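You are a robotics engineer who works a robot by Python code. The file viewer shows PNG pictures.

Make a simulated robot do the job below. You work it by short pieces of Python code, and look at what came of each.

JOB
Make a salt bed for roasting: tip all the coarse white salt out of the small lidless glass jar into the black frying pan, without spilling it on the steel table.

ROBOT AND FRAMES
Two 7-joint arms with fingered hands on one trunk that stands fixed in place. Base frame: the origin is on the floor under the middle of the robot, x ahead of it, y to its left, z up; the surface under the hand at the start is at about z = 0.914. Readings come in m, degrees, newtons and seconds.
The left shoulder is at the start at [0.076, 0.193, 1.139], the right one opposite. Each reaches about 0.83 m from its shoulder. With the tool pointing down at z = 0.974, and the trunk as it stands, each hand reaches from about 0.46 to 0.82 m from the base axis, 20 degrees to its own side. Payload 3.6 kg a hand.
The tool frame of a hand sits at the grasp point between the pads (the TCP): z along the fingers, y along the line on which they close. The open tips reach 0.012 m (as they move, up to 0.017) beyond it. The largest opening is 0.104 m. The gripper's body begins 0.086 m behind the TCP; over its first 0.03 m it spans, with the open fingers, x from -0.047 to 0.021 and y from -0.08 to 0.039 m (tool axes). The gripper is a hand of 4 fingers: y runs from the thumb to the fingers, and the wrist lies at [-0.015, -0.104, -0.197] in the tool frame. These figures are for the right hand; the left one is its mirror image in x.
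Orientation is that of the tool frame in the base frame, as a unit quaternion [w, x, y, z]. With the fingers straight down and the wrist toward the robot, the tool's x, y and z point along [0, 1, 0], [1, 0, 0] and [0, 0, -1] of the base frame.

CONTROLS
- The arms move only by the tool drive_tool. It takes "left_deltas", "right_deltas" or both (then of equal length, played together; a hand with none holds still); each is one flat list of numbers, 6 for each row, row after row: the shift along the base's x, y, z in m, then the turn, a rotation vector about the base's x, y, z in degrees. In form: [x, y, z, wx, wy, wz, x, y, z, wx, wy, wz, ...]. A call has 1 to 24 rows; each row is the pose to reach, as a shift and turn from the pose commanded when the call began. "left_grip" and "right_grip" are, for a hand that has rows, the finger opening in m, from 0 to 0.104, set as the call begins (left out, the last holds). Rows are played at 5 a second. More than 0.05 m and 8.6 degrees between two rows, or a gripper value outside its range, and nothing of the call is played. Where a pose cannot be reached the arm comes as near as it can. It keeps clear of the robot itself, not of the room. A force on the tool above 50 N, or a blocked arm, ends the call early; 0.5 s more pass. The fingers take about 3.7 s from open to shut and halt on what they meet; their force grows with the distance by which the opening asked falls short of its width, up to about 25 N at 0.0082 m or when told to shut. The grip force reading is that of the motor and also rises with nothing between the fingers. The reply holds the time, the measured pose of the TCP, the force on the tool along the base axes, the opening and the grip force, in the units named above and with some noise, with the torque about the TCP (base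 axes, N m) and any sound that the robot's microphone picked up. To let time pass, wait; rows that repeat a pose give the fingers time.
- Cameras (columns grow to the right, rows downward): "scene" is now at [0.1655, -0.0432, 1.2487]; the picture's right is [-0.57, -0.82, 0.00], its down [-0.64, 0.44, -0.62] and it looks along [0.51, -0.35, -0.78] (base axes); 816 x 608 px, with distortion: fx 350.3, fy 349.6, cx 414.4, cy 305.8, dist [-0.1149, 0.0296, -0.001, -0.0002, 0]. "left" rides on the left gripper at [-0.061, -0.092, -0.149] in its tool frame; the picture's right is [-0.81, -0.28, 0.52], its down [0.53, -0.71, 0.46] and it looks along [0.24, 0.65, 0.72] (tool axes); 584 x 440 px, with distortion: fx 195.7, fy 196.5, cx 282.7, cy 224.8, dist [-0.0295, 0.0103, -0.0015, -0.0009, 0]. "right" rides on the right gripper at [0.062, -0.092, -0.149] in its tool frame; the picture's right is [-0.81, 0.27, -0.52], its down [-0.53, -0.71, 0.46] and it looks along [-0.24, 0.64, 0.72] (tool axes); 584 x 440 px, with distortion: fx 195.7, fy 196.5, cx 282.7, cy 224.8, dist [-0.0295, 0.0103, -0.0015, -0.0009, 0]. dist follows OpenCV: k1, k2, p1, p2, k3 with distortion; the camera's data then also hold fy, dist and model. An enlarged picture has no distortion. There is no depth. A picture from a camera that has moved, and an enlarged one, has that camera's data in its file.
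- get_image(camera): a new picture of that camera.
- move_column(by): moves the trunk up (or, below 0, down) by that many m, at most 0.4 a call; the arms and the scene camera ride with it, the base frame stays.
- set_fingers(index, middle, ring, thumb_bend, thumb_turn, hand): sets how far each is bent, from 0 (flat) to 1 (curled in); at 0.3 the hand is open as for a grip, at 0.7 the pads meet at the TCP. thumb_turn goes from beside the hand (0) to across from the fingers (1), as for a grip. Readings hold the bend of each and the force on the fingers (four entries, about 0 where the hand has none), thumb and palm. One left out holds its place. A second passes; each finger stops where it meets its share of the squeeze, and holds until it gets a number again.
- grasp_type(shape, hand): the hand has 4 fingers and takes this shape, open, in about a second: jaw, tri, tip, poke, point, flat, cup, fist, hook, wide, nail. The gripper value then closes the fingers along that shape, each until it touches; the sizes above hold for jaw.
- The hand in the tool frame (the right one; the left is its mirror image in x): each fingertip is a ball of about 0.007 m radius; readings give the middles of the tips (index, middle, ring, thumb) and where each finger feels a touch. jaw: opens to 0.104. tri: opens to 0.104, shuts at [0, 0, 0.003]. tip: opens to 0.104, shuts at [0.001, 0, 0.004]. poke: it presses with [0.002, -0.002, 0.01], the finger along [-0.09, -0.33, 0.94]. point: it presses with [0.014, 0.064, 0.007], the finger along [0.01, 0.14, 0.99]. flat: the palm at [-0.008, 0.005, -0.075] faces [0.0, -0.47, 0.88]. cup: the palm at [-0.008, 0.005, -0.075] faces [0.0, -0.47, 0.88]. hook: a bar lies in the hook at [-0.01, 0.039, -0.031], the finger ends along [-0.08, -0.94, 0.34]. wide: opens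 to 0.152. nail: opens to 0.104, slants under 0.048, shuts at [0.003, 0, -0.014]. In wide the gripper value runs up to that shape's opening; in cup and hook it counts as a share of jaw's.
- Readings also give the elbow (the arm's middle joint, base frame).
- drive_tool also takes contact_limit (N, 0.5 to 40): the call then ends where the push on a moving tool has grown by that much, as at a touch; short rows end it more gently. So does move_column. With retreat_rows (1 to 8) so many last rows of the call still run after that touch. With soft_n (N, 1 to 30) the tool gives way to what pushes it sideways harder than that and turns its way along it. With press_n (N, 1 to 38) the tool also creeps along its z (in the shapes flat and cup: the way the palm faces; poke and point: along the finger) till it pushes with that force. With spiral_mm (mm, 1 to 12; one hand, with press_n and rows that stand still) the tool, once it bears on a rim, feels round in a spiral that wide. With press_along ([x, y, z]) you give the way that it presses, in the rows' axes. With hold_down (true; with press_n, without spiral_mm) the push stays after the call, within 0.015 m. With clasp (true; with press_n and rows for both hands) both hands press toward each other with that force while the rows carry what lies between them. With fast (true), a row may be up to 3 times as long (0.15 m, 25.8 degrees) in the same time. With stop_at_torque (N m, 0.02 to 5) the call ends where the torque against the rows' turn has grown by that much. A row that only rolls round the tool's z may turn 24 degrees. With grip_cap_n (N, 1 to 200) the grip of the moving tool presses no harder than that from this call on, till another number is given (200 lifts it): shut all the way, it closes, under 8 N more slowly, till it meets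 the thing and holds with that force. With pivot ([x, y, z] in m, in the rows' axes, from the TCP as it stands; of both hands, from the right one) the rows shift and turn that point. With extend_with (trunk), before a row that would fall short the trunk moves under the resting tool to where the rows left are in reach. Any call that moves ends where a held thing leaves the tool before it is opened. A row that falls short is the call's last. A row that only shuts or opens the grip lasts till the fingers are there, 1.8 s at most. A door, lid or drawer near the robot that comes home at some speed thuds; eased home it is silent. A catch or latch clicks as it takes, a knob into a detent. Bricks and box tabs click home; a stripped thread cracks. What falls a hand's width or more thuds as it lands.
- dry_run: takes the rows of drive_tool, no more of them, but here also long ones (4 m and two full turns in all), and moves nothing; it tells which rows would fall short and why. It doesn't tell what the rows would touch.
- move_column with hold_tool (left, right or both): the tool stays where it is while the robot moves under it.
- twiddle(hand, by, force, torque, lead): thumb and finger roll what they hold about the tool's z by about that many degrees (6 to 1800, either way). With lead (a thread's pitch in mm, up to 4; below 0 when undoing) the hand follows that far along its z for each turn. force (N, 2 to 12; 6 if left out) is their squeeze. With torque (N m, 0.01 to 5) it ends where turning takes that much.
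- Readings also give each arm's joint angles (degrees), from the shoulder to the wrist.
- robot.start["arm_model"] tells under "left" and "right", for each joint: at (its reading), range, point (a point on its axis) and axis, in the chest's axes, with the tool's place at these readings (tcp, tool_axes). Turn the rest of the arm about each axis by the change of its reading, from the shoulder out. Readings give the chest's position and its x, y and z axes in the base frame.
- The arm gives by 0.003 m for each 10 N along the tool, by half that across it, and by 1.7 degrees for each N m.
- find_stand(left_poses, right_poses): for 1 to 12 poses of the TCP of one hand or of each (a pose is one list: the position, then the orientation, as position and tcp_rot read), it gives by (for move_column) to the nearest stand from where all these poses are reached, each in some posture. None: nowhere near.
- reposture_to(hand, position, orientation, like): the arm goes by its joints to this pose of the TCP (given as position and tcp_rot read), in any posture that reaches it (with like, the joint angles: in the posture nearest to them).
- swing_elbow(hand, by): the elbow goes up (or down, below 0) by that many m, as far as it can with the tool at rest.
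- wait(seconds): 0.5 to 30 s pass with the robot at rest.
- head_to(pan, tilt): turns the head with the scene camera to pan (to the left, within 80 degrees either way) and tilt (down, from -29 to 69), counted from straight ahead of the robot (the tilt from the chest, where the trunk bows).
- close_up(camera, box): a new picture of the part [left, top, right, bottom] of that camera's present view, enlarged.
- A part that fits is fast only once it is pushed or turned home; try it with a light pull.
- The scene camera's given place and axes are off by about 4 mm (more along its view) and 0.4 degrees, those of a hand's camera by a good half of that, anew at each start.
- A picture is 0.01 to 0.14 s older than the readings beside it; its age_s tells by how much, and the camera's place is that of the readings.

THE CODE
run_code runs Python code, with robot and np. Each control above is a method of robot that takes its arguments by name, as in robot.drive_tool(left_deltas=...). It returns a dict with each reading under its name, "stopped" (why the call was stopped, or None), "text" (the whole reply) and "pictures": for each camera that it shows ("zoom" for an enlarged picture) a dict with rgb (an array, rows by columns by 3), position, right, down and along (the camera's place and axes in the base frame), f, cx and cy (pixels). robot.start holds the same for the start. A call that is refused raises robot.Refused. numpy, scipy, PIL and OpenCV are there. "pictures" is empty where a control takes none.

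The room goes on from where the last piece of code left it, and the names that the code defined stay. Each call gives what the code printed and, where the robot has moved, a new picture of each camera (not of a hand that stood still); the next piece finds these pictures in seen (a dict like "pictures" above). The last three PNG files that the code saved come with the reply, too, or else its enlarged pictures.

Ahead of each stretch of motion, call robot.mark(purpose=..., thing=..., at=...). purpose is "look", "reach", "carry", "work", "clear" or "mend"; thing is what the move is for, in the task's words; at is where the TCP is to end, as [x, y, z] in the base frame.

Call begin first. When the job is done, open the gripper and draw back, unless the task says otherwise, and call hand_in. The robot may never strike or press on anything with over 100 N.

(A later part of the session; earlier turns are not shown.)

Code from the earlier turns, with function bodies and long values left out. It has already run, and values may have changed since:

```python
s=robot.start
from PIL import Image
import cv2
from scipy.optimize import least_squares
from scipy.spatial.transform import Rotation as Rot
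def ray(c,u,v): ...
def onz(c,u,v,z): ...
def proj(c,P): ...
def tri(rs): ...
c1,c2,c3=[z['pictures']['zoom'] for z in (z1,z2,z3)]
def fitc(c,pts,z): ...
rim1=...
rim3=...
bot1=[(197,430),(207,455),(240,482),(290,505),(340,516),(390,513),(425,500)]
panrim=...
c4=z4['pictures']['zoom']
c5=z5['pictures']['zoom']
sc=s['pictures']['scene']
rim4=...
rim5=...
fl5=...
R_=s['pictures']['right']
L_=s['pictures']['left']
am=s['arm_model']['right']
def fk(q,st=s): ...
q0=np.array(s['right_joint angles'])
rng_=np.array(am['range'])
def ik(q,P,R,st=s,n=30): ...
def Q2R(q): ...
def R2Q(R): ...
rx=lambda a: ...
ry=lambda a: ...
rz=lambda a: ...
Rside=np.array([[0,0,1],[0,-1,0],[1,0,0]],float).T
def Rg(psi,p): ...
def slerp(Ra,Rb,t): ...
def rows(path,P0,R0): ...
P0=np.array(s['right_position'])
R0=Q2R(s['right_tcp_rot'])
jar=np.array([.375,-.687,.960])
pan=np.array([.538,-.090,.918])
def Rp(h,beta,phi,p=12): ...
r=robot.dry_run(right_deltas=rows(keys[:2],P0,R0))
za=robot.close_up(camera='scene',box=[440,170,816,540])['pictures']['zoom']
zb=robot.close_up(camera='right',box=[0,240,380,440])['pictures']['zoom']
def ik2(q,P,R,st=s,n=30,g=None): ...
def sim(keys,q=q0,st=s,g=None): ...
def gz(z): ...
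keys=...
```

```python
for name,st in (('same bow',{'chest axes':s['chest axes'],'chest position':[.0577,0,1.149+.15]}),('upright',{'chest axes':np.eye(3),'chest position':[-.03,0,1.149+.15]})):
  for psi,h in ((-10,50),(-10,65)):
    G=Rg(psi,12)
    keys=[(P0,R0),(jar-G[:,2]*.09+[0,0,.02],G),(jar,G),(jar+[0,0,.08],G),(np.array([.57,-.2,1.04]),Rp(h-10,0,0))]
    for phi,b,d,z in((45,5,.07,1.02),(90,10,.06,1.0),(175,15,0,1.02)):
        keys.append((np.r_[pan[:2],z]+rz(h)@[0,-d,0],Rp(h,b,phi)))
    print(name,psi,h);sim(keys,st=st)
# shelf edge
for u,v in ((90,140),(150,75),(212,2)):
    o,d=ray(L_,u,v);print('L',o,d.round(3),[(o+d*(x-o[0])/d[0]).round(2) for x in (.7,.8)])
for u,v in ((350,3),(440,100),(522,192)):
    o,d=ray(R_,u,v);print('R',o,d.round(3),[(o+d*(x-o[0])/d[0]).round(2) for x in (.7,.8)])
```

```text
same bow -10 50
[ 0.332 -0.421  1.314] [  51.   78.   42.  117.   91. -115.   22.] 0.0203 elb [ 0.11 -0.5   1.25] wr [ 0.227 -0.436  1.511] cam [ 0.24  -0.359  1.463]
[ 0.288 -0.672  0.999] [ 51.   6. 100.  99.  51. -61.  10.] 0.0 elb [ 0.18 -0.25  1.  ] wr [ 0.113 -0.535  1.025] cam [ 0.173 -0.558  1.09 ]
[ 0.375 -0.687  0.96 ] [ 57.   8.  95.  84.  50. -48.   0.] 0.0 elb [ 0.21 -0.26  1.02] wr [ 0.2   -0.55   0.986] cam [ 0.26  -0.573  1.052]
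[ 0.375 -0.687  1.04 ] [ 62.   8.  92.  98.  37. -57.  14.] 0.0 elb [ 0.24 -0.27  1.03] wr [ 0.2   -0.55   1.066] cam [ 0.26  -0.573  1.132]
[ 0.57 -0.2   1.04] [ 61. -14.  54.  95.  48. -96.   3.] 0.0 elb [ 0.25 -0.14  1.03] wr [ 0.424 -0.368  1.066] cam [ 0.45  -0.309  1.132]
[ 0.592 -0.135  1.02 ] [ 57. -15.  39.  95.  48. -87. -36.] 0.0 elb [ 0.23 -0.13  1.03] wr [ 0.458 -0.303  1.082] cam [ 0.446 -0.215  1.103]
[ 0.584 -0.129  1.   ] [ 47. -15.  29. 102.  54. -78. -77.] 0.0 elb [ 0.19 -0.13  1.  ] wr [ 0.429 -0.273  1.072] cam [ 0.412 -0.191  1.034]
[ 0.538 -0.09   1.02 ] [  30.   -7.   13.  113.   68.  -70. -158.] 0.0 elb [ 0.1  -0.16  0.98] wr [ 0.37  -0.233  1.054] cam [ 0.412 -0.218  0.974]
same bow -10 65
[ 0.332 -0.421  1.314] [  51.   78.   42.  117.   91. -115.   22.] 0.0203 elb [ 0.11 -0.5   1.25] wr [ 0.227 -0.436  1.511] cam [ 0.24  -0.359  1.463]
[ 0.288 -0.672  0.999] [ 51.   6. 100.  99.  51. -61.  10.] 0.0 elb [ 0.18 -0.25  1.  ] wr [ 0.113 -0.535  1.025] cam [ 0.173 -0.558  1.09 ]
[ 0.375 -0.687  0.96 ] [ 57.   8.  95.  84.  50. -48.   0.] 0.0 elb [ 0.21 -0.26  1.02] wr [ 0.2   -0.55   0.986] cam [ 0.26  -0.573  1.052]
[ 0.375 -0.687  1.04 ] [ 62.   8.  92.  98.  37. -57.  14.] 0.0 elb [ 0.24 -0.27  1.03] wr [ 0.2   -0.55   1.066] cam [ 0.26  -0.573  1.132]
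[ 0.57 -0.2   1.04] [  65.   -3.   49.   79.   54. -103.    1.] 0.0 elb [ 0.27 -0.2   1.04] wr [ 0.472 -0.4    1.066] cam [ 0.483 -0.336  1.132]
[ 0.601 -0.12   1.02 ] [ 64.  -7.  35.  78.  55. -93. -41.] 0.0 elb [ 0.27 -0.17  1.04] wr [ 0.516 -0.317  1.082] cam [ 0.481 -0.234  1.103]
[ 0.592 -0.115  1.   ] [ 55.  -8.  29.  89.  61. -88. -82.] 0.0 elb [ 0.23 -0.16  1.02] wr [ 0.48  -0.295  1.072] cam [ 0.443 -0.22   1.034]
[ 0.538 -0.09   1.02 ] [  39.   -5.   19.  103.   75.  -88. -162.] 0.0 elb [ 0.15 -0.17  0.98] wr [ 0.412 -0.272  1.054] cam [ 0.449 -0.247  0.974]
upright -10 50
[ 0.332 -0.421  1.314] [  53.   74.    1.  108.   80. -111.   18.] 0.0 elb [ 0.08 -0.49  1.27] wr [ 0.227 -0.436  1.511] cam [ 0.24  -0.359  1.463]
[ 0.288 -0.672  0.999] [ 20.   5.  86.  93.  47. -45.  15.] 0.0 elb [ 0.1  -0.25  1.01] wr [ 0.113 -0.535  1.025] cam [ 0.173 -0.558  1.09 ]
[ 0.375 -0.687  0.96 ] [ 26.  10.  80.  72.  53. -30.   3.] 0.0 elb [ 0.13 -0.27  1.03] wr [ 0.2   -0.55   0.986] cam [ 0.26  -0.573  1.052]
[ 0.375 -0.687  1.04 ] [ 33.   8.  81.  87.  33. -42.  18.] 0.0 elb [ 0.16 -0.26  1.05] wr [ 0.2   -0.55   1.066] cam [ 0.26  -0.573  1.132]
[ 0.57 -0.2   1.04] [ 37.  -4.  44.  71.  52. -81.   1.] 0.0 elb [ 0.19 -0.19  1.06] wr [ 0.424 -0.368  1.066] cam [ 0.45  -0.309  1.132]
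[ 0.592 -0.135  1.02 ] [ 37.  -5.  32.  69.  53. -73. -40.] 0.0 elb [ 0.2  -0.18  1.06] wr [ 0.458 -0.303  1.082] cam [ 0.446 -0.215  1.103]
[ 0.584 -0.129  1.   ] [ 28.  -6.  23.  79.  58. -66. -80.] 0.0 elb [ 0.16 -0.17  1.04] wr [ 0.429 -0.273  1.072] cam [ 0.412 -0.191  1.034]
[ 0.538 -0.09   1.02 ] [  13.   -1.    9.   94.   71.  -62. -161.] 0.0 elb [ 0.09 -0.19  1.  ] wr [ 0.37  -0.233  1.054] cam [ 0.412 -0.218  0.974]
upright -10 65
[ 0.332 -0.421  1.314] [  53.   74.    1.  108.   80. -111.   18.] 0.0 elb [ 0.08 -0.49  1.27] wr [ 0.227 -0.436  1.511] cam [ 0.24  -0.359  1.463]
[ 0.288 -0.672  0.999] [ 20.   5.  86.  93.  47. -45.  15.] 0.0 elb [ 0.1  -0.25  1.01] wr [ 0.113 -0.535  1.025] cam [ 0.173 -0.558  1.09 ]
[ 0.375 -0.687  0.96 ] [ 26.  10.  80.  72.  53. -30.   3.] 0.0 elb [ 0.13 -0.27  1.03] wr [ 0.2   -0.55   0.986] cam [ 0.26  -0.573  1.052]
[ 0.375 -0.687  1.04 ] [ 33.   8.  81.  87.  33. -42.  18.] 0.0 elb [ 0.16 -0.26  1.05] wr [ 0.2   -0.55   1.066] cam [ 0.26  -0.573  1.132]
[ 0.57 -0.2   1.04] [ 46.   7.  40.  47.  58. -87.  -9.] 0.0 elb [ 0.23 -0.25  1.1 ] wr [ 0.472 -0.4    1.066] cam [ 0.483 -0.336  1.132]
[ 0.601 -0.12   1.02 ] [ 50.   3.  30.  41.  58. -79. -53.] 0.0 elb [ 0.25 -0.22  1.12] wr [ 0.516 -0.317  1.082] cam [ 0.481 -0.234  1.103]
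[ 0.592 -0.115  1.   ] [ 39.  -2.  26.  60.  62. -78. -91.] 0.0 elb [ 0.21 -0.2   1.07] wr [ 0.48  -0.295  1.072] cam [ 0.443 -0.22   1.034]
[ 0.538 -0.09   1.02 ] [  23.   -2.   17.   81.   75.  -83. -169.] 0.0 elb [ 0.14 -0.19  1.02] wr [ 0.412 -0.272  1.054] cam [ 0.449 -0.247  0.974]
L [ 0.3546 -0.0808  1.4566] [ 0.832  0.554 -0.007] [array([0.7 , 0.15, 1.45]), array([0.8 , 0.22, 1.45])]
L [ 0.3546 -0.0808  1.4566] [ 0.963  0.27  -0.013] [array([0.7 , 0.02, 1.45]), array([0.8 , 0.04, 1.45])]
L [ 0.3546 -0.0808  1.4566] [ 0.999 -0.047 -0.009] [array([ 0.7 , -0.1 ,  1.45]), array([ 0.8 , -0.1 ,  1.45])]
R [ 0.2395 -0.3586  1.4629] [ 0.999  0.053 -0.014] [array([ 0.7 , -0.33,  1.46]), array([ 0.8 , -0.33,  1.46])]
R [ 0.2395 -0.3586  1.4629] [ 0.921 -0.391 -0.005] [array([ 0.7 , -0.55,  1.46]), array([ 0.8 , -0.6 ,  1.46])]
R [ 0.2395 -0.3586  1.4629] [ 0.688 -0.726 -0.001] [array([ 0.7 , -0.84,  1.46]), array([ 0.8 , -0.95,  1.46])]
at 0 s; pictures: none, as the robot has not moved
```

```python
robot.mark(purpose="reach",thing="small lidless glass jar",at=[.375,-.687,.960])
r=robot.move_column(by=0.15,hold_tool='right')
print(r['text'])
```

```text
time: 3.5
left_position: [0.4463, -0.0195, 1.4564]
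left_tcp_rot: [-0.001, 0.708, 0.706, -0.001]
left_contact_force: [0.4, -0.5, -0.7]
left_moment: [-0.01, -0.02, -0.01]
left_finger_gap: 0.1035
left_finger_force: 0.0
left_shape: jaw
left_bend: [0.3, 0.3, 0.3, 0.3, 0.97]
left_finger forces: [0.0, 0.0, 0.1, 0.1, 0.0, 0.1]
left_fingertips: [[-0.006, 0.058, 0.0034], [0.0108, 0.0587, 0.004], [0.0283, 0.0602, -0.0005], [-0.0003, -0.0588, 0.0022]]
left_joint angles: [138.5, 11.0, -74.0, 71.9, -94.3, 105.5, -119.6]
left_elbow: [0.2599, 0.2257, 1.4964]
right_position: [0.3322, -0.4207, 1.3129]
right_tcp_rot: [0.0, 0.707, 0.707, -0.001]
right_contact_force: [-0.4, 0.0, -0.3]
right_moment: [-0.02, 0.01, 0.02]
right_finger_gap: 0.1038
right_finger_force: 0.0
right_shape: jaw
right_bend: [0.3, 0.3, 0.3, 0.3, 0.97]
right_finger forces: [0.0, 0.1, 0.0, 0.0, 0.0, 0.0]
right_fingertips: [[0.006, 0.058, 0.0034], [-0.0111, 0.0591, 0.0043], [-0.0283, 0.0595, -0.0001], [-0.0006, -0.0595, 0.0023]]
right_joint angles: [52.8, 76.0, 14.0, 111.8, 83.5, -112.7, 19.4]
right_elbow: [0.0853, -0.4981, 1.2684]
trunk travel left (down, up): [-0.522, 0.014]
chest position: [-0.0025, 0.0002, 1.3031]
chest axes: [[0.9823, 0.0, -0.1873], [0.0, 1.0, 0.0], [0.1873, 0.0, 0.9823]]
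head pan, tilt: [-34.4, 51.4]
at 4 s; pictures: scene, left
```

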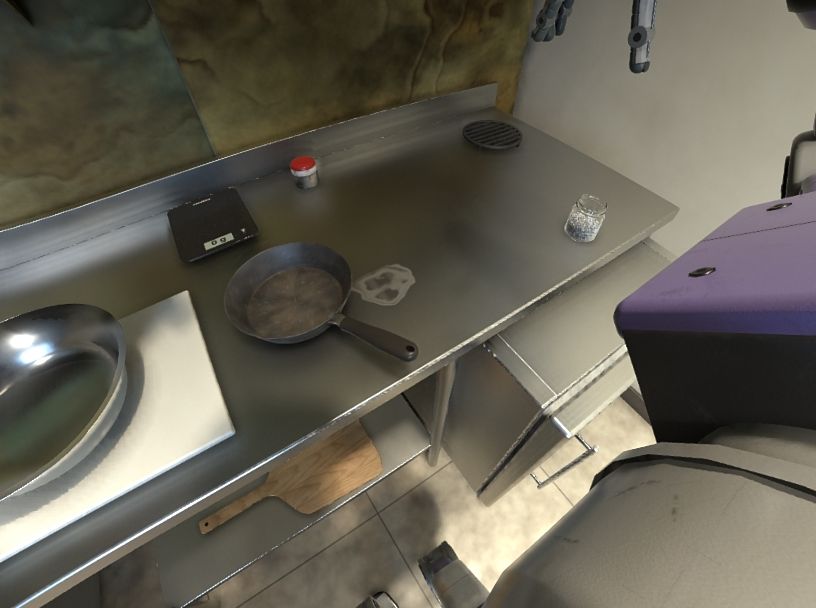

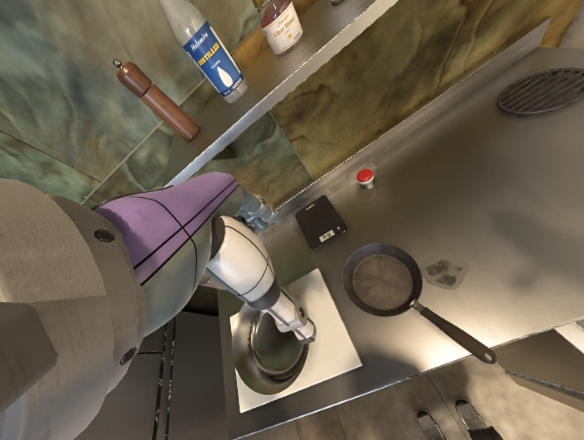

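```python
st=r
q1=np.array(st['right_joint angles'])
Pc=np.array(st['right_position']);Rc=Q2R(st['right_tcp_rot'])
for psi,h in ((-15,50),(-15,60)):
    G=Rg(psi,12)
    keys=[(jar-G[:,2]*.09+[0,0,.01],G),(jar,G),(jar+[0,0,.08],G),(np.array([.55,-.25,1.04]),Rp(h-20,0,0))]
    for phi,b,d,z in((45,5,.07,1.02),(90,10,.06,1.0),(170,15,0,1.02)):
        keys.append((np.r_[pan[:2],z]+rz(h)@[0,-d,0],Rp(h,b,phi)))
    print(psi,h);sim(keys,q=q1,st=st)
    print(robot.dry_run(right_deltas=rows(keys,Pc,Rc))['text'][:400])
zc=robot.close_up(camera='scene',box=[550,185,625,250])['pictures']['zoom']
def draw_jar(c,cen,name,R=np.eye(3),secs=((0.003,.0335),(.061,.0345),(.087,.030))):
    im=c['rgb'].copy();t=np.linspace(0,2*np.pi,60)
    for h_,r_ in secs:
        P=np.array(cen)+np.c_[r_*np.cos(t),r_*np.sin(t),np.full_like(t,h_)]@R.T
        for u,v in proj(c,P): cv2.circle(im,(int(round(u)),int(round(v))),1,(255,0,0),-1)
    Image.fromarray(im).save(name)
draw_jar(zc,[.375,-.687,.914],'zc.png')
```

```text
-15 50
[ 0.29  -0.664  0.989] [ 35.   0.  93.  97.  47. -45.  11.] 0.0 elb [ 0.14 -0.22  1.01] wr [ 0.128 -0.513  1.015] cam [ 0.185 -0.541  1.08 ]
[ 0.375 -0.687  0.96 ] [ 40.   6.  87.  78.  49. -32.   1.] 0.0 elb [ 0.17 -0.25  1.03] wr [ 0.213 -0.535  0.986] cam [ 0.27  -0.564  1.052]
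[ 0.375 -0.687  1.04 ] [ 48.   5.  88.  92.  30. -43.  14.] 0.0 elb [ 0.21 -0.25  1.06] wr [ 0.213 -0.535  1.066] cam [ 0.27  -0.564  1.132]
[ 0.55 -0.25  1.04] [ 44. -10.  56.  88.  47. -86.   2.] 0.0 elb [ 0.2  -0.16  1.05] wr [ 0.377 -0.39   1.066] cam [ 0.413 -0.336  1.132]
[ 0.592 -0.135  1.02 ] [ 45. -10.  38.  78.  48. -79. -40.] 0.0 elb [ 0.21 -0.15  1.06] wr [ 0.458 -0.303  1.082] cam [ 0.446 -0.215  1.103]
[ 0.584 -0.129  1.   ] [ 36. -11.  29.  87.  54. -72. -81.] 0.0 elb [ 0.17 -0.15  1.03] wr [ 0.429 -0.273  1.072] cam [ 0.412 -0.191  1.034]
[ 0.538 -0.09   1.02 ] [  20.   -6.   13.  101.   67.  -67. -155.] 0.0 elb [ 0.09 -0.16  1.  ] wr [ 0.369 -0.231  1.058] cam [ 0.406 -0.213  0.976]
every row is in reach
right fingertips at the last pose, as now bent (base frame): [[0.528, -0.033, 1.014], [0.53, -0.031, 1.03], [0.528, -0.031, 1.048], [0.552, -0.147, 1.022]]
-15 60
[ 0.29  -0.664  0.989] [ 35.   0.  93.  97.  47. -45.  11.] 0.0 elb [ 0.14 -0.22  1.01] wr [ 0.128 -0.513  1.015] cam [ 0.185 -0.541  1.08 ]
[ 0.375 -0.687  0.96 ] [ 40.   6.  87.  78.  49. -32.   1.] 0.0 elb [ 0.17 -0.25  1.03] wr [ 0.213 -0.535  0.986] cam [ 0.27  -0.564  1.052]
[ 0.375 -0.687  1.04 ] [ 48.   5.  88.  92.  30. -43.  14.] 0.0 elb [ 0.21 -0.25  1.06] wr [ 0.213 -0.535  1.066] cam [ 0.27  -0.564  1.132]
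[ 0.55 -0.25  1.04] [ 46.  -3.  53.  77.  51. -92.  -0.] 0.0 elb [ 0.21 -0.2   1.05] wr [ 0.404 -0.418  1.066] cam [ 0.43  -0.359  1.132]
[ 0.599 -0.125  1.02 ] [ 51.  -5.  36.  64.  52. -83. -46.] 0.0 elb [ 0.24 -0.18  1.08] wr [ 0.496 -0.314  1.082] cam [ 0.469 -0.229  1.103]
[ 0.59 -0.12  1.  ] [ 42.  -7.  29.  76.  58. -79. -86.] 0.0 elb [ 0.2  -0.17  1.05] wr [ 0.462 -0.289  1.072] cam [ 0.432 -0.211  1.034]
[ 0.538 -0.09   1.02 ] [  26.   -5.   18.   93.   71.  -80. -160.] 0.0 elb [ 0.12 -0.17  1.01] wr [ 0.396 -0.259  1.058] cam [ 0.429 -0.234  0.976]
every row is in reach
right fingertips at the last pose, as now bent (base frame): [[0.518, -0.035, 1.014], [0.52, -0.033, 1.03], [0.518, -0.033, 1.048], [0.562, -0.144, 1.022]]
at 4 s; pictures: scene, zc.png
```

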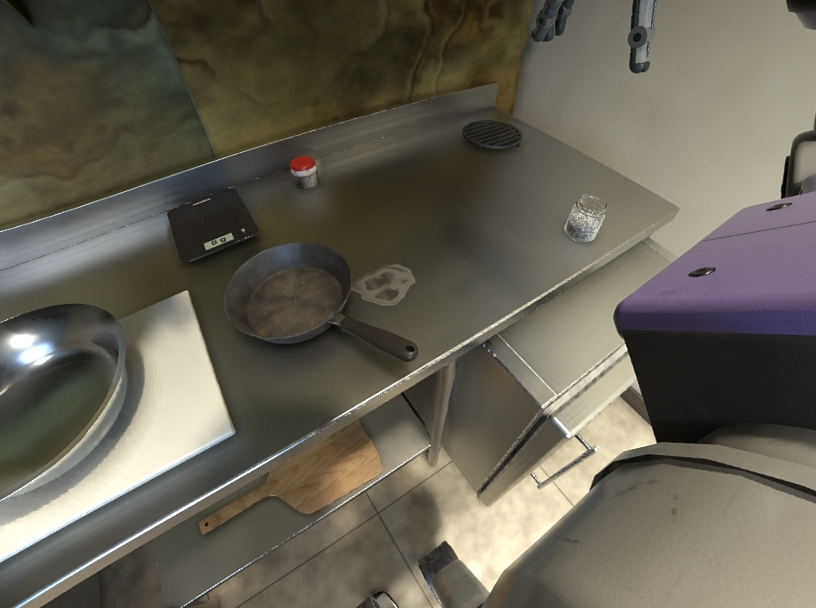

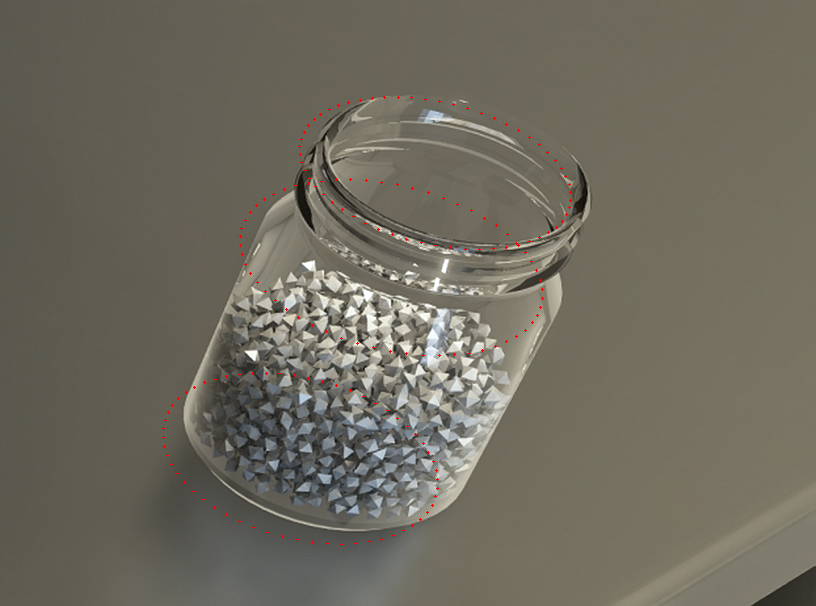

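```python
PSI,PIT=-10,12
G=Rg(PSI,PIT)
def ease(t): return 0.5-0.5*np.cos(np.pi*t)
def bez(ps,t):
    ps=[np.array(p,float) for p in ps]
    while len(ps)>1: ps=[a+(b-a)*t for a,b in zip(ps[:-1],ps[1:])]
    return ps[0]
def steps(path,P,R):
    a=[(P,R)]+list(path)
    return max(np.linalg.norm(y[0]-x[0]) for x,y in zip(a,a[1:])),max(np.degrees(Rot.from_matrix(y[1]@x[1].T).magnitude()) for x,y in zip(a,a[1:]))
def show(r):
    print('\n'.join(l for l in r['text'].split('\n') if not l.startswith('left_')))
cmd=[P0.copy(),R0.copy()]
def go(path,**kw):
    global st
    r=robot.drive_tool(right_deltas=rows(path,*cmd),**kw);st=r
    if r['stopped']: cmd[:]=[np.array(r['right_position']),Q2R(r['right_tcp_rot'])]
    else: cmd[:]=[path[-1][0].copy(),path[-1][1].copy()]
    show(r);print('err',(np.array(r['right_position'])-path[-1][0]).round(4),np.degrees(Rot.from_matrix(Q2R(r['right_tcp_rot'])@path[-1][1].T).as_rotvec()).round(2))
    return r
pre=jar-G[:,2]*.08+[0,0,.012]
ctrl=[P0,P0+[-.02,-.10,-.08],pre+[-.03,.02,.10],pre]
path=[(bez(ctrl,ease(t)),slerp(R0,G,ease(t))) for t in np.linspace(0,1,23)[1:]]
print(steps(path,*cmd))
d=robot.dry_run(right_deltas=rows(path,*cmd));print(d['text'])
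if 'every row is in reach' in d['text'] and steps(path,*cmd)[1]<8.6:
    robot.mark(purpose="reach",thing="small lidless glass jar",at=[float(x) for x in jar])
    r=go(path,right_grip=0.104)
```

```text
(np.float64(0.032976336183100606), np.float64(8.543222680820385))
every row is in reach
right fingertips at the last pose, as now bent (base frame): [[0.292, -0.731, 0.994], [0.289, -0.732, 0.977], [0.282, -0.73, 0.961], [0.31, -0.616, 0.988]]
time: 8.4
right_position: [0.2978, -0.6746, 0.9886]
right_tcp_rot: [0.056, 0.773, -0.068, 0.628]
right_contact_force: [0.5, 0.3, -0.2]
right_moment: [-0.01, 0.02, 0.0]
right_finger_gap: 0.1039
right_finger_force: 0.1
right_shape: jaw
right_bend: [0.3, 0.3, 0.3, 0.3, 0.97]
right_finger forces: [0.1, 0.0, 0.0, 0.1, 0.1, 0.0]
right_fingertips: [[0.006, 0.058, 0.0034], [-0.0111, 0.0591, 0.0043], [-0.0283, 0.0595, -0.0001], [-0.0006, -0.0595, 0.0023]]
right_joint angles: [27.6, 4.8, 86.6, 91.7, 51.3, -44.0, 13.7]
right_elbow: [0.1092, -0.2461, 1.0065]
right joints allow a turn about the tool's z of: [170.0, -90.0]
trunk travel left (down, up): [-0.522, 0.014]
chest position: [-0.0033, -0.0, 1.3032]
chest axes: [[0.9837, 0.0, -0.18], [0.0, 1.0, 0.0001], [0.18, -0.0001, 0.9837]]
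head pan, tilt: [-34.4, 51.4]
err [-0.0001 -0.0012 -0.    ] [-0.1  -0.17 -0.11]
at 8 s; pictures: scene, right
```

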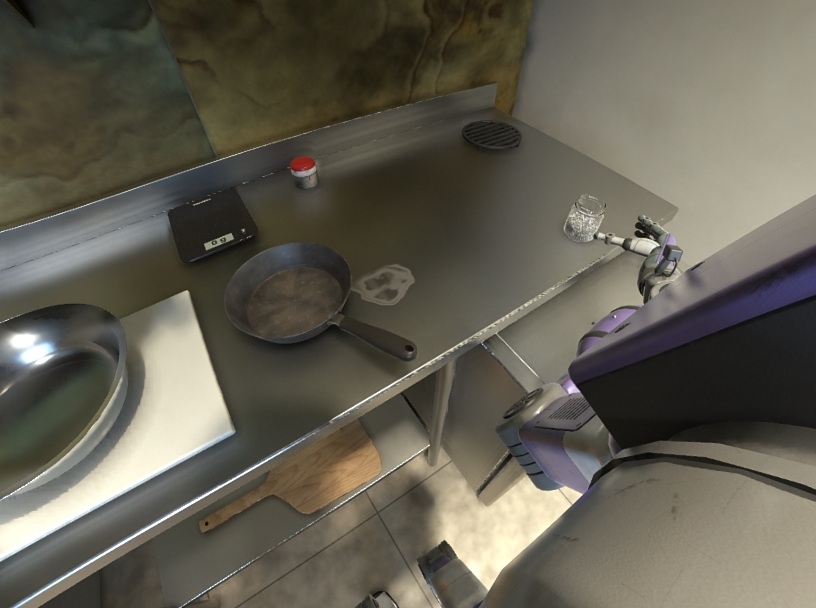

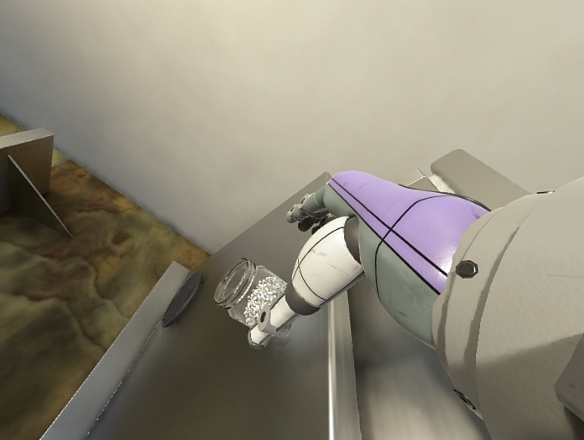

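```python
zd=robot.close_up(camera='right',box=[195,245,315,350])['pictures']['zoom']
draw_jar(zd,[.375,-.687,.914],'zd.png')
ze=robot.close_up(camera='scene',box=[555,180,700,290])['pictures']['zoom']
Pm=np.array(st['right_position']);Rm=Q2R(st['right_tcp_rot'])
tips=Pm+np.array(st['right_fingertips'])@Rm.T
ze2=dict(ze);im=ze['rgb'].copy()
for u,v in proj(ze,tips): cv2.circle(im,(int(u),int(v)),3,(0,255,0),-1)
ze2['rgb']=im
draw_jar(ze2,[.375,-.687,.914],'ze.png')
```

```text
at 8 s; pictures: zd.png, ze.png
```

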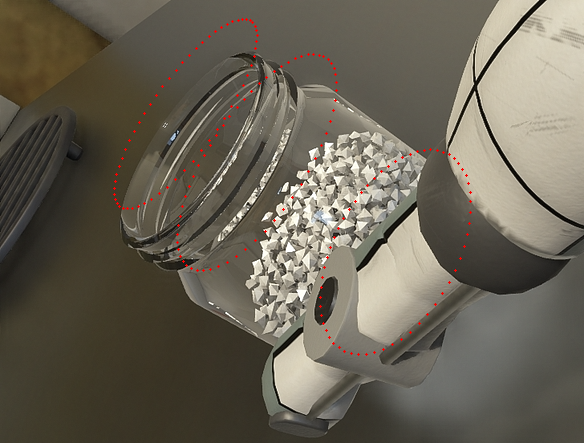

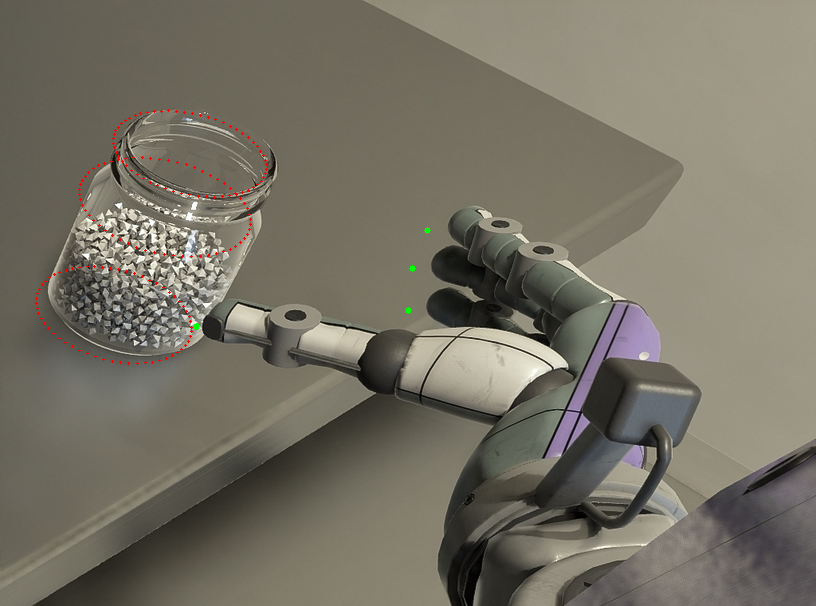

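```python
Image.fromarray(cv2.resize(zd['rgb'],None,fx=2,fy=2,interpolation=cv2.INTER_CUBIC)).save('zd2.png')
rimd=[(250,53),(228,58),(200,80),(170,115),(145,155),(127,195),(120,228),(128,245),(148,243),(180,215),(215,172),(243,125),(262,85),(263,62)]
rimc=[(325,140),(340,112),(385,96),(440,98),(500,113),(555,145),(585,185),(585,220),(555,245),(500,254),(440,246),(380,220),(335,178)]
def pert(c,dp,dr):
    A=np.array([c['right'],c['down'],c['along']]).T
    B=A@Rot.from_rotvec(dr).as_matrix()
    c=dict(c);c['position']=np.array(c['position'])+A@dp;c['right'],c['down'],c['along']=B.T
    return c
tt=np.linspace(0,2*np.pi,1500)
def circ_res(c,pts,cen,rad):
    uv=proj(c,cen+np.c_[rad*np.cos(tt),rad*np.sin(tt),0*tt])
    return [np.min(np.hypot(*(uv-p).T)) for p in np.array(pts,float)]
def res(x):
    cen=x[:3];rad=x[3];out=[]
    S=lambda c:pert(c,x[4:7],x[7:10]);H=lambda c:pert(c,x[10:13],x[13:16])
    for c,p,w in ((S(c1),rim1,8),(S(zc),rimc,10),(H(c3),rim3,5),(H(zd),rimd,6)): out+=list(np.array(circ_res(c,p,cen,rad))/w)
    out+=list(((proj(S(ze),tips)-np.array([(464,225),(447,263),(443,304),(222,319)]))/5).ravel())
    for c,p,w in ((S(c2),panrim,6),(H(c4),rim4,4),(pert(c5,x[20:23],x[23:26]),rim5,4)): out+=list(np.array(circ_res(c,p,x[16:19],x[19]))/w)
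    out+=list(np.array(circ_res(S(c1),bot1,np.r_[cen[:2],.917],.033))/10)
    out+=list(x[4:7]/.004)+list(x[7:10]/np.radians(.4))+list(x[10:13]/.002)+list(x[13:16]/np.radians(.25))+list(x[20:23]/.002)+list(x[23:26]/np.radians(.25))
    return np.array(out)
x0=np.r_[.38,-.685,1.0,.03,np.zeros(12),.538,-.09,.961,.11,np.zeros(6)]
f=least_squares(res,x0,diff_step=None,x_scale=.001)
xf=f.x;print(xf[:4].round(4),xf[4:7].round(4),np.degrees(xf[7:10]).round(2),xf[10:13].round(4),np.degrees(xf[13:16]).round(2),xf[16:20].round(4),f.cost)
print(tri([ray(c3,337,225),ray(zd,191,150)]))
zf=robot.close_up(camera='right',box=[215,180,375,360])['pictures']['zoom']
im=zf['rgb'].copy()
for u,v in proj(zf,tips): cv2.circle(im,(int(u),int(v)),2,(0,255,0),-1)
for u,v in proj(pert(zf,xf[10:13],xf[13:16]),tips): cv2.circle(im,(int(u),int(v)),2,(0,0,255),-1)
zf2=pert(zf,xf[10:13],xf[13:16]);zf2['rgb']=im
draw_jar(zf2,[xf[0],xf[1],xf[2]-.087],'zf.png')
Image.open('zf.png').resize((1168,886),Image.BICUBIC).save('zf.png')
```

```text
[ 0.3776 -0.6816  0.9976  0.0298] [-0.0008  0.0004  0.0093] [-0.09 -0.34 -0.25] [-0.0014 -0.0015  0.0005] [ 0.11 -0.21  0.19] [ 0.5363 -0.0874  0.9668  0.1093] 10.074238837744744
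(array([ 0.37796568, -0.68396904,  0.99496711]), [np.float64(0.005273203279851605), np.float64(0.005273203279851567)])
at 8 s; pictures: zd2.png, zf.png
```

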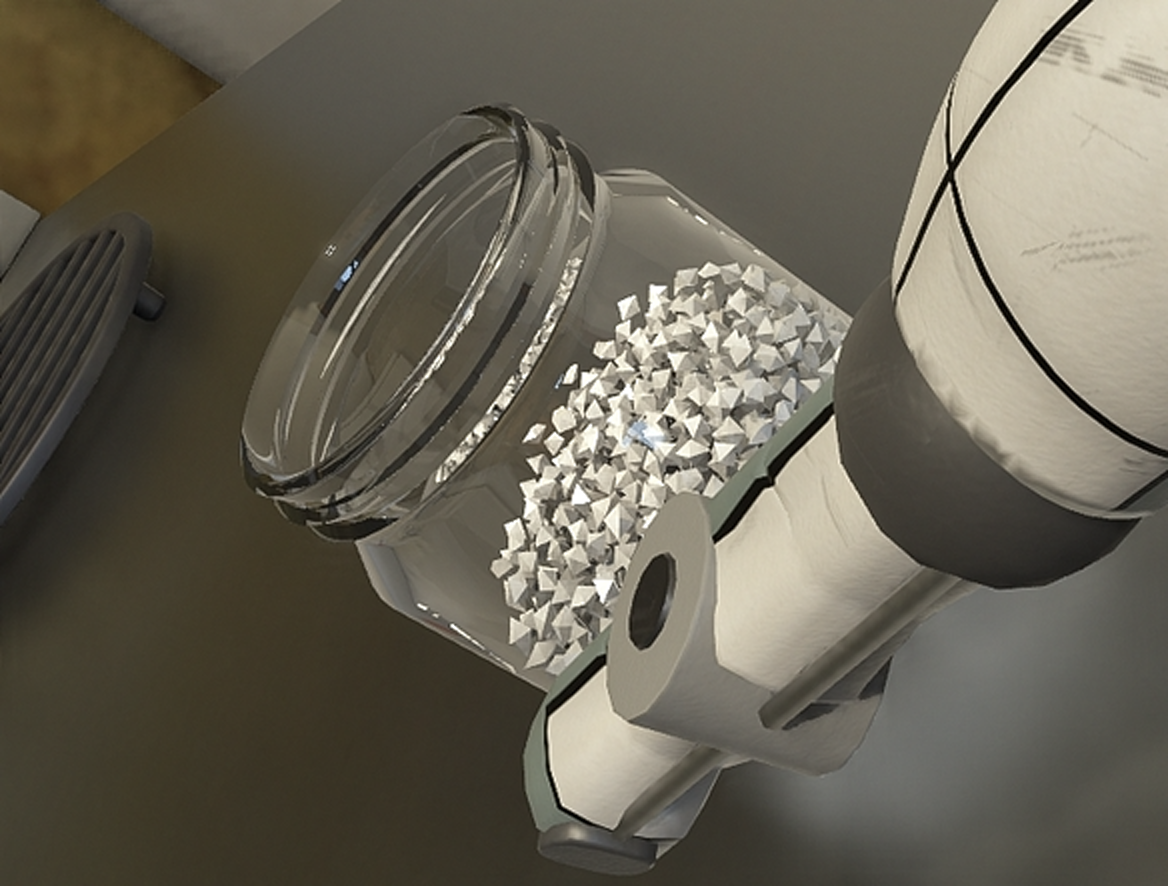

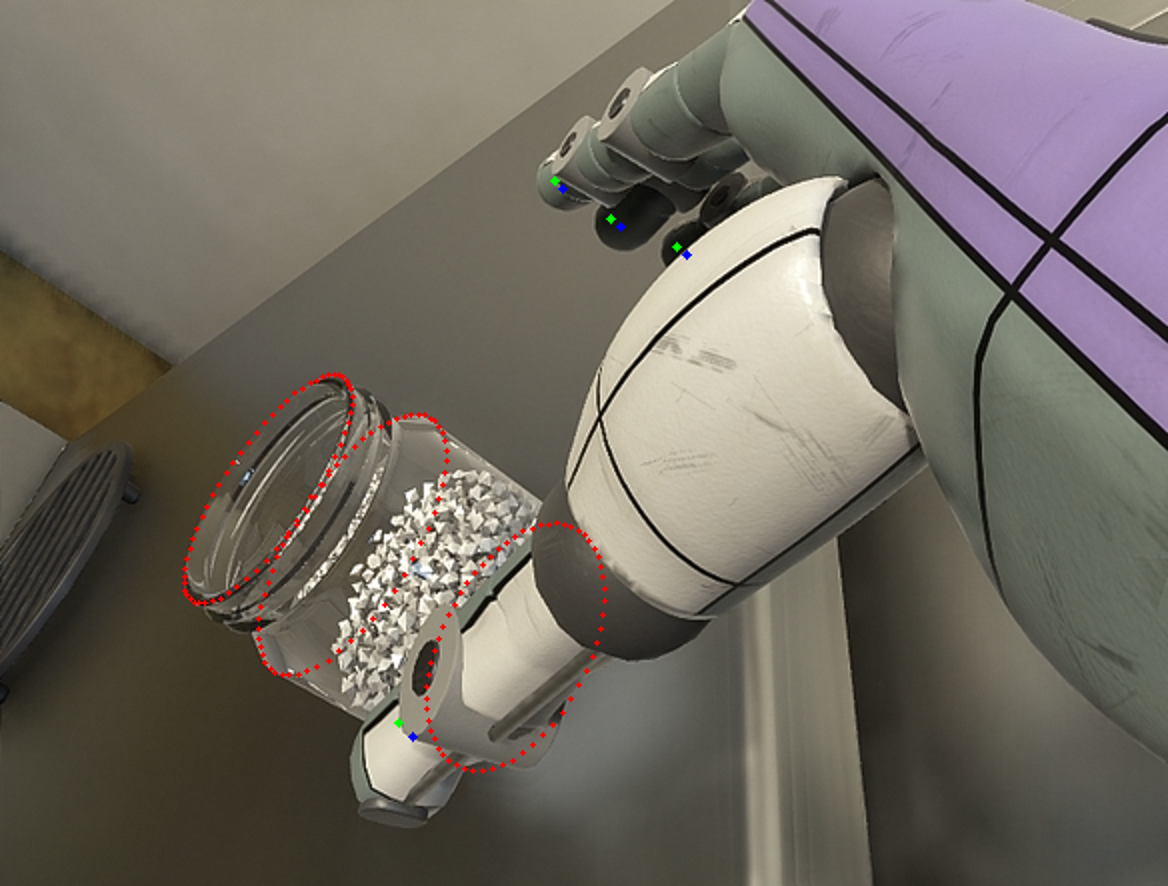

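```python
jar=np.array([.379,-.682,.958])
hd=rz(PSI)@[1,0,0]
Ps=cmd[0].copy()
ctrl=[Ps,jar-hd*.05+[0,0,.004],jar]
path=[(bez(ctrl,ease(t)),G) for t in np.linspace(0,1,9)[1:]]
robot.mark(purpose="reach",thing="small lidless glass jar",at=[float(x) for x in jar])
r=go(path)
H=lambda c:pert(c,xf[10:13],xf[13:16]);S=lambda c:pert(c,xf[4:7],xf[7:10])
zd=robot.close_up(camera='right',box=[205,180,375,360])['pictures']['zoom']
draw_jar(H(zd),[jar[0],jar[1],.9106],'zd.png');Image.open('zd.png').resize((1168,886),Image.BICUBIC).save('zd.png')
ze=robot.close_up(camera='scene',box=[540,180,670,280])['pictures']['zoom']
draw_jar(S(ze),[jar[0],jar[1],.9106],'ze.png')
```

```text
time: 10.4
right_position: [0.3804, -0.6807, 0.9582]
right_tcp_rot: [0.056, 0.773, -0.069, 0.628]
right_contact_force: [0.7, 0.4, -0.6]
right_moment: [0.0, 0.01, -0.01]
right_finger_gap: 0.1039
right_finger_force: 0.1
right_shape: jaw
right_bend: [0.3, 0.3, 0.3, 0.3, 0.97]
right_finger forces: [0.0, 0.0, 0.0, 0.0, 0.0, 0.0]
right_fingertips: [[0.006, 0.058, 0.0034], [-0.0111, 0.0591, 0.0043], [-0.0283, 0.0595, -0.0001], [-0.0006, -0.0595, 0.0023]]
right_joint angles: [34.2, 7.9, 81.3, 75.8, 53.7, -32.5, 3.3]
right_elbow: [0.1435, -0.2677, 1.0264]
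right joints allow a turn about the tool's z of: [140.0, -10.0]
trunk travel left (down, up): [-0.522, 0.014]
chest position: [-0.0033, 0.0001, 1.3033]
chest axes: [[0.9837, 0.0, -0.1799], [0.0, 1.0, 0.0], [0.1799, 0.0, 0.9837]]
head pan, tilt: [-34.4, 51.4]
err [0.0014 0.0013 0.0002] [-0.03 -0.18 -0.2 ]
at 10 s; pictures: scene, right, zd.png, ze.png
```

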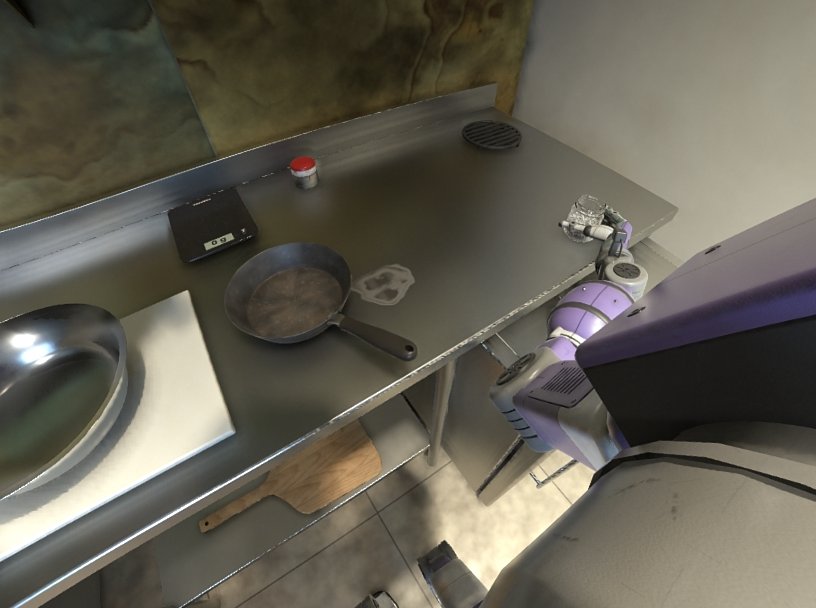

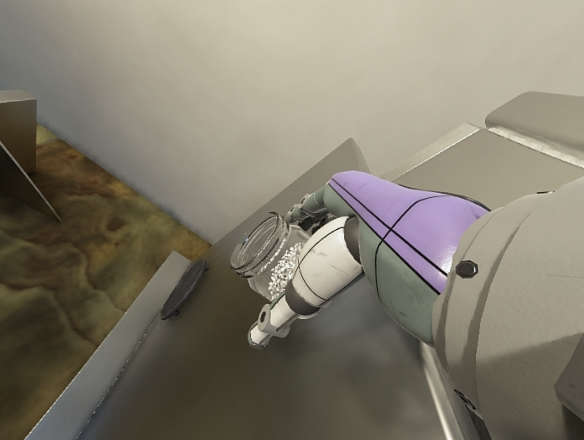

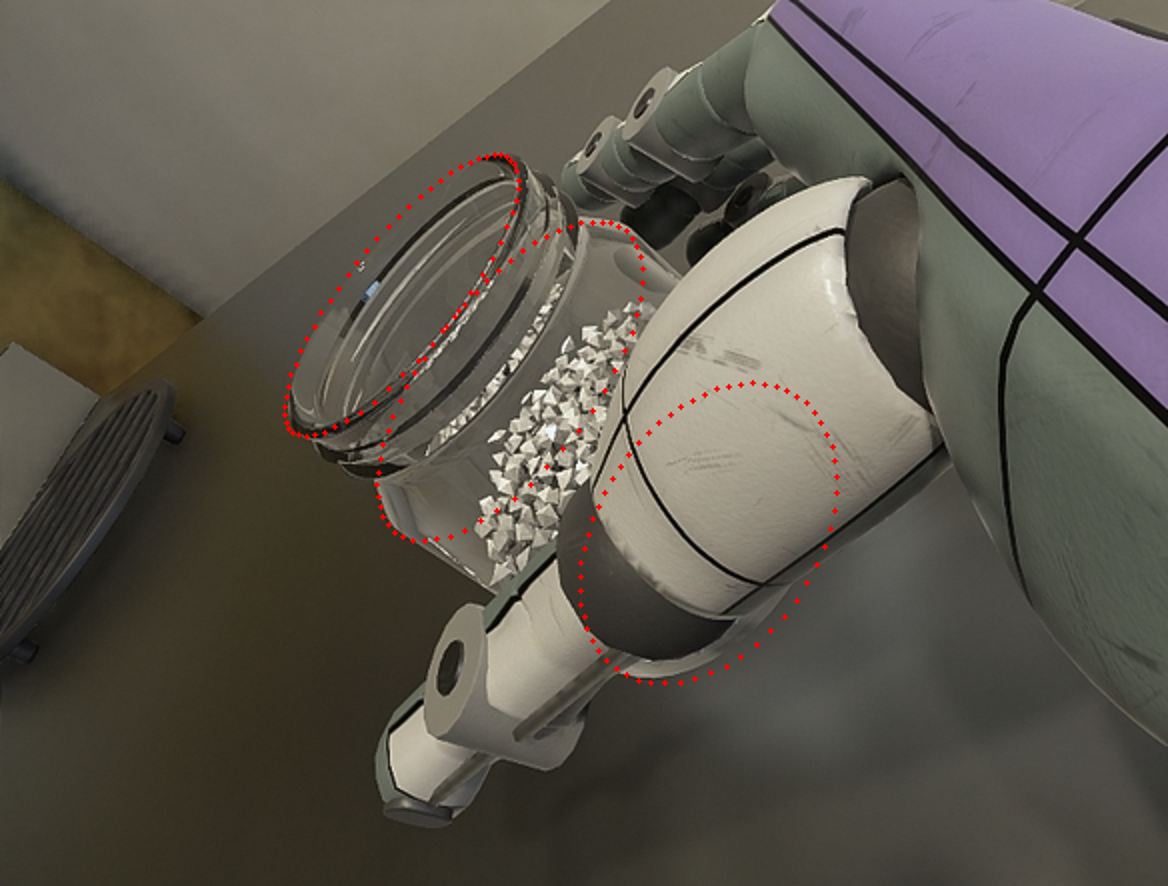

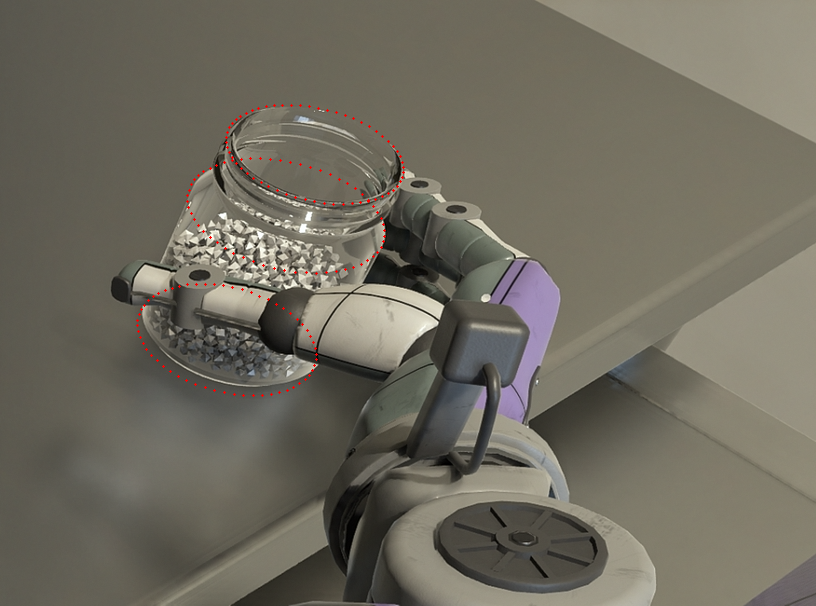

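```python
r=go([(jar,G)],right_grip=0.0,grip_cap_n=16)
zd=robot.close_up(camera='right',box=[205,180,375,360])['pictures']['zoom']
draw_jar(H(zd),[jar[0],jar[1],.9106],'zd.png');Image.open('zd.png').resize((1168,886),Image.BICUBIC).save('zd.png')
ze=robot.close_up(camera='scene',box=[540,180,670,280])['pictures']['zoom']
draw_jar(S(ze),[jar[0],jar[1],.9106],'ze.png')
```

```text
time: 12.5
right_position: [0.38, -0.6808, 0.9581]
right_tcp_rot: [0.056, 0.774, -0.07, 0.627]
right_contact_force: [0.8, -0.1, -0.1]
right_mean force: [0.0, 0.1, 0.15]
right_moment: [-0.04, 0.05, 0.03]
right_finger_gap: 0.0615
right_finger_force: 15.5
right_shape: jaw
right_bend: [0.46, 0.46, 0.46, 0.47, 0.99]
right_finger forces: [8.0, 4.5, 2.2, 0.0, 14.4, 0.0]
right_fingertips: [[0.0058, 0.0379, 0.0036], [-0.0106, 0.0386, 0.0039], [-0.0272, 0.0383, 0.0003], [0.0003, -0.038, 0.0026]]
right_touch: [[0.0067, 0.0324, 0.0025], [-0.0113, 0.0343, 0.0034], [-0.0276, 0.0329, 0.0017], [-0.0005, -0.0326, 0.0037]]
right_joint angles: [34.2, 7.9, 81.3, 75.8, 53.7, -32.5, 3.3]
right_elbow: [0.1427, -0.2595, 1.0246]
right joints allow a turn about the tool's z of: [140.0, -10.0]
trunk travel left (down, up): [-0.522, 0.014]
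chest position: [-0.0032, 0.0001, 1.3033]
chest axes: [[0.9837, 0.0, -0.1799], [0.0, 1.0, 0.0], [0.1799, 0.0, 0.9837]]
head pan, tilt: [-34.4, 51.4]
err [0.001  0.0012 0.0001] [ 0.06 -0.03 -0.28]
at 13 s; pictures: scene, right, zd.png, ze.png
```

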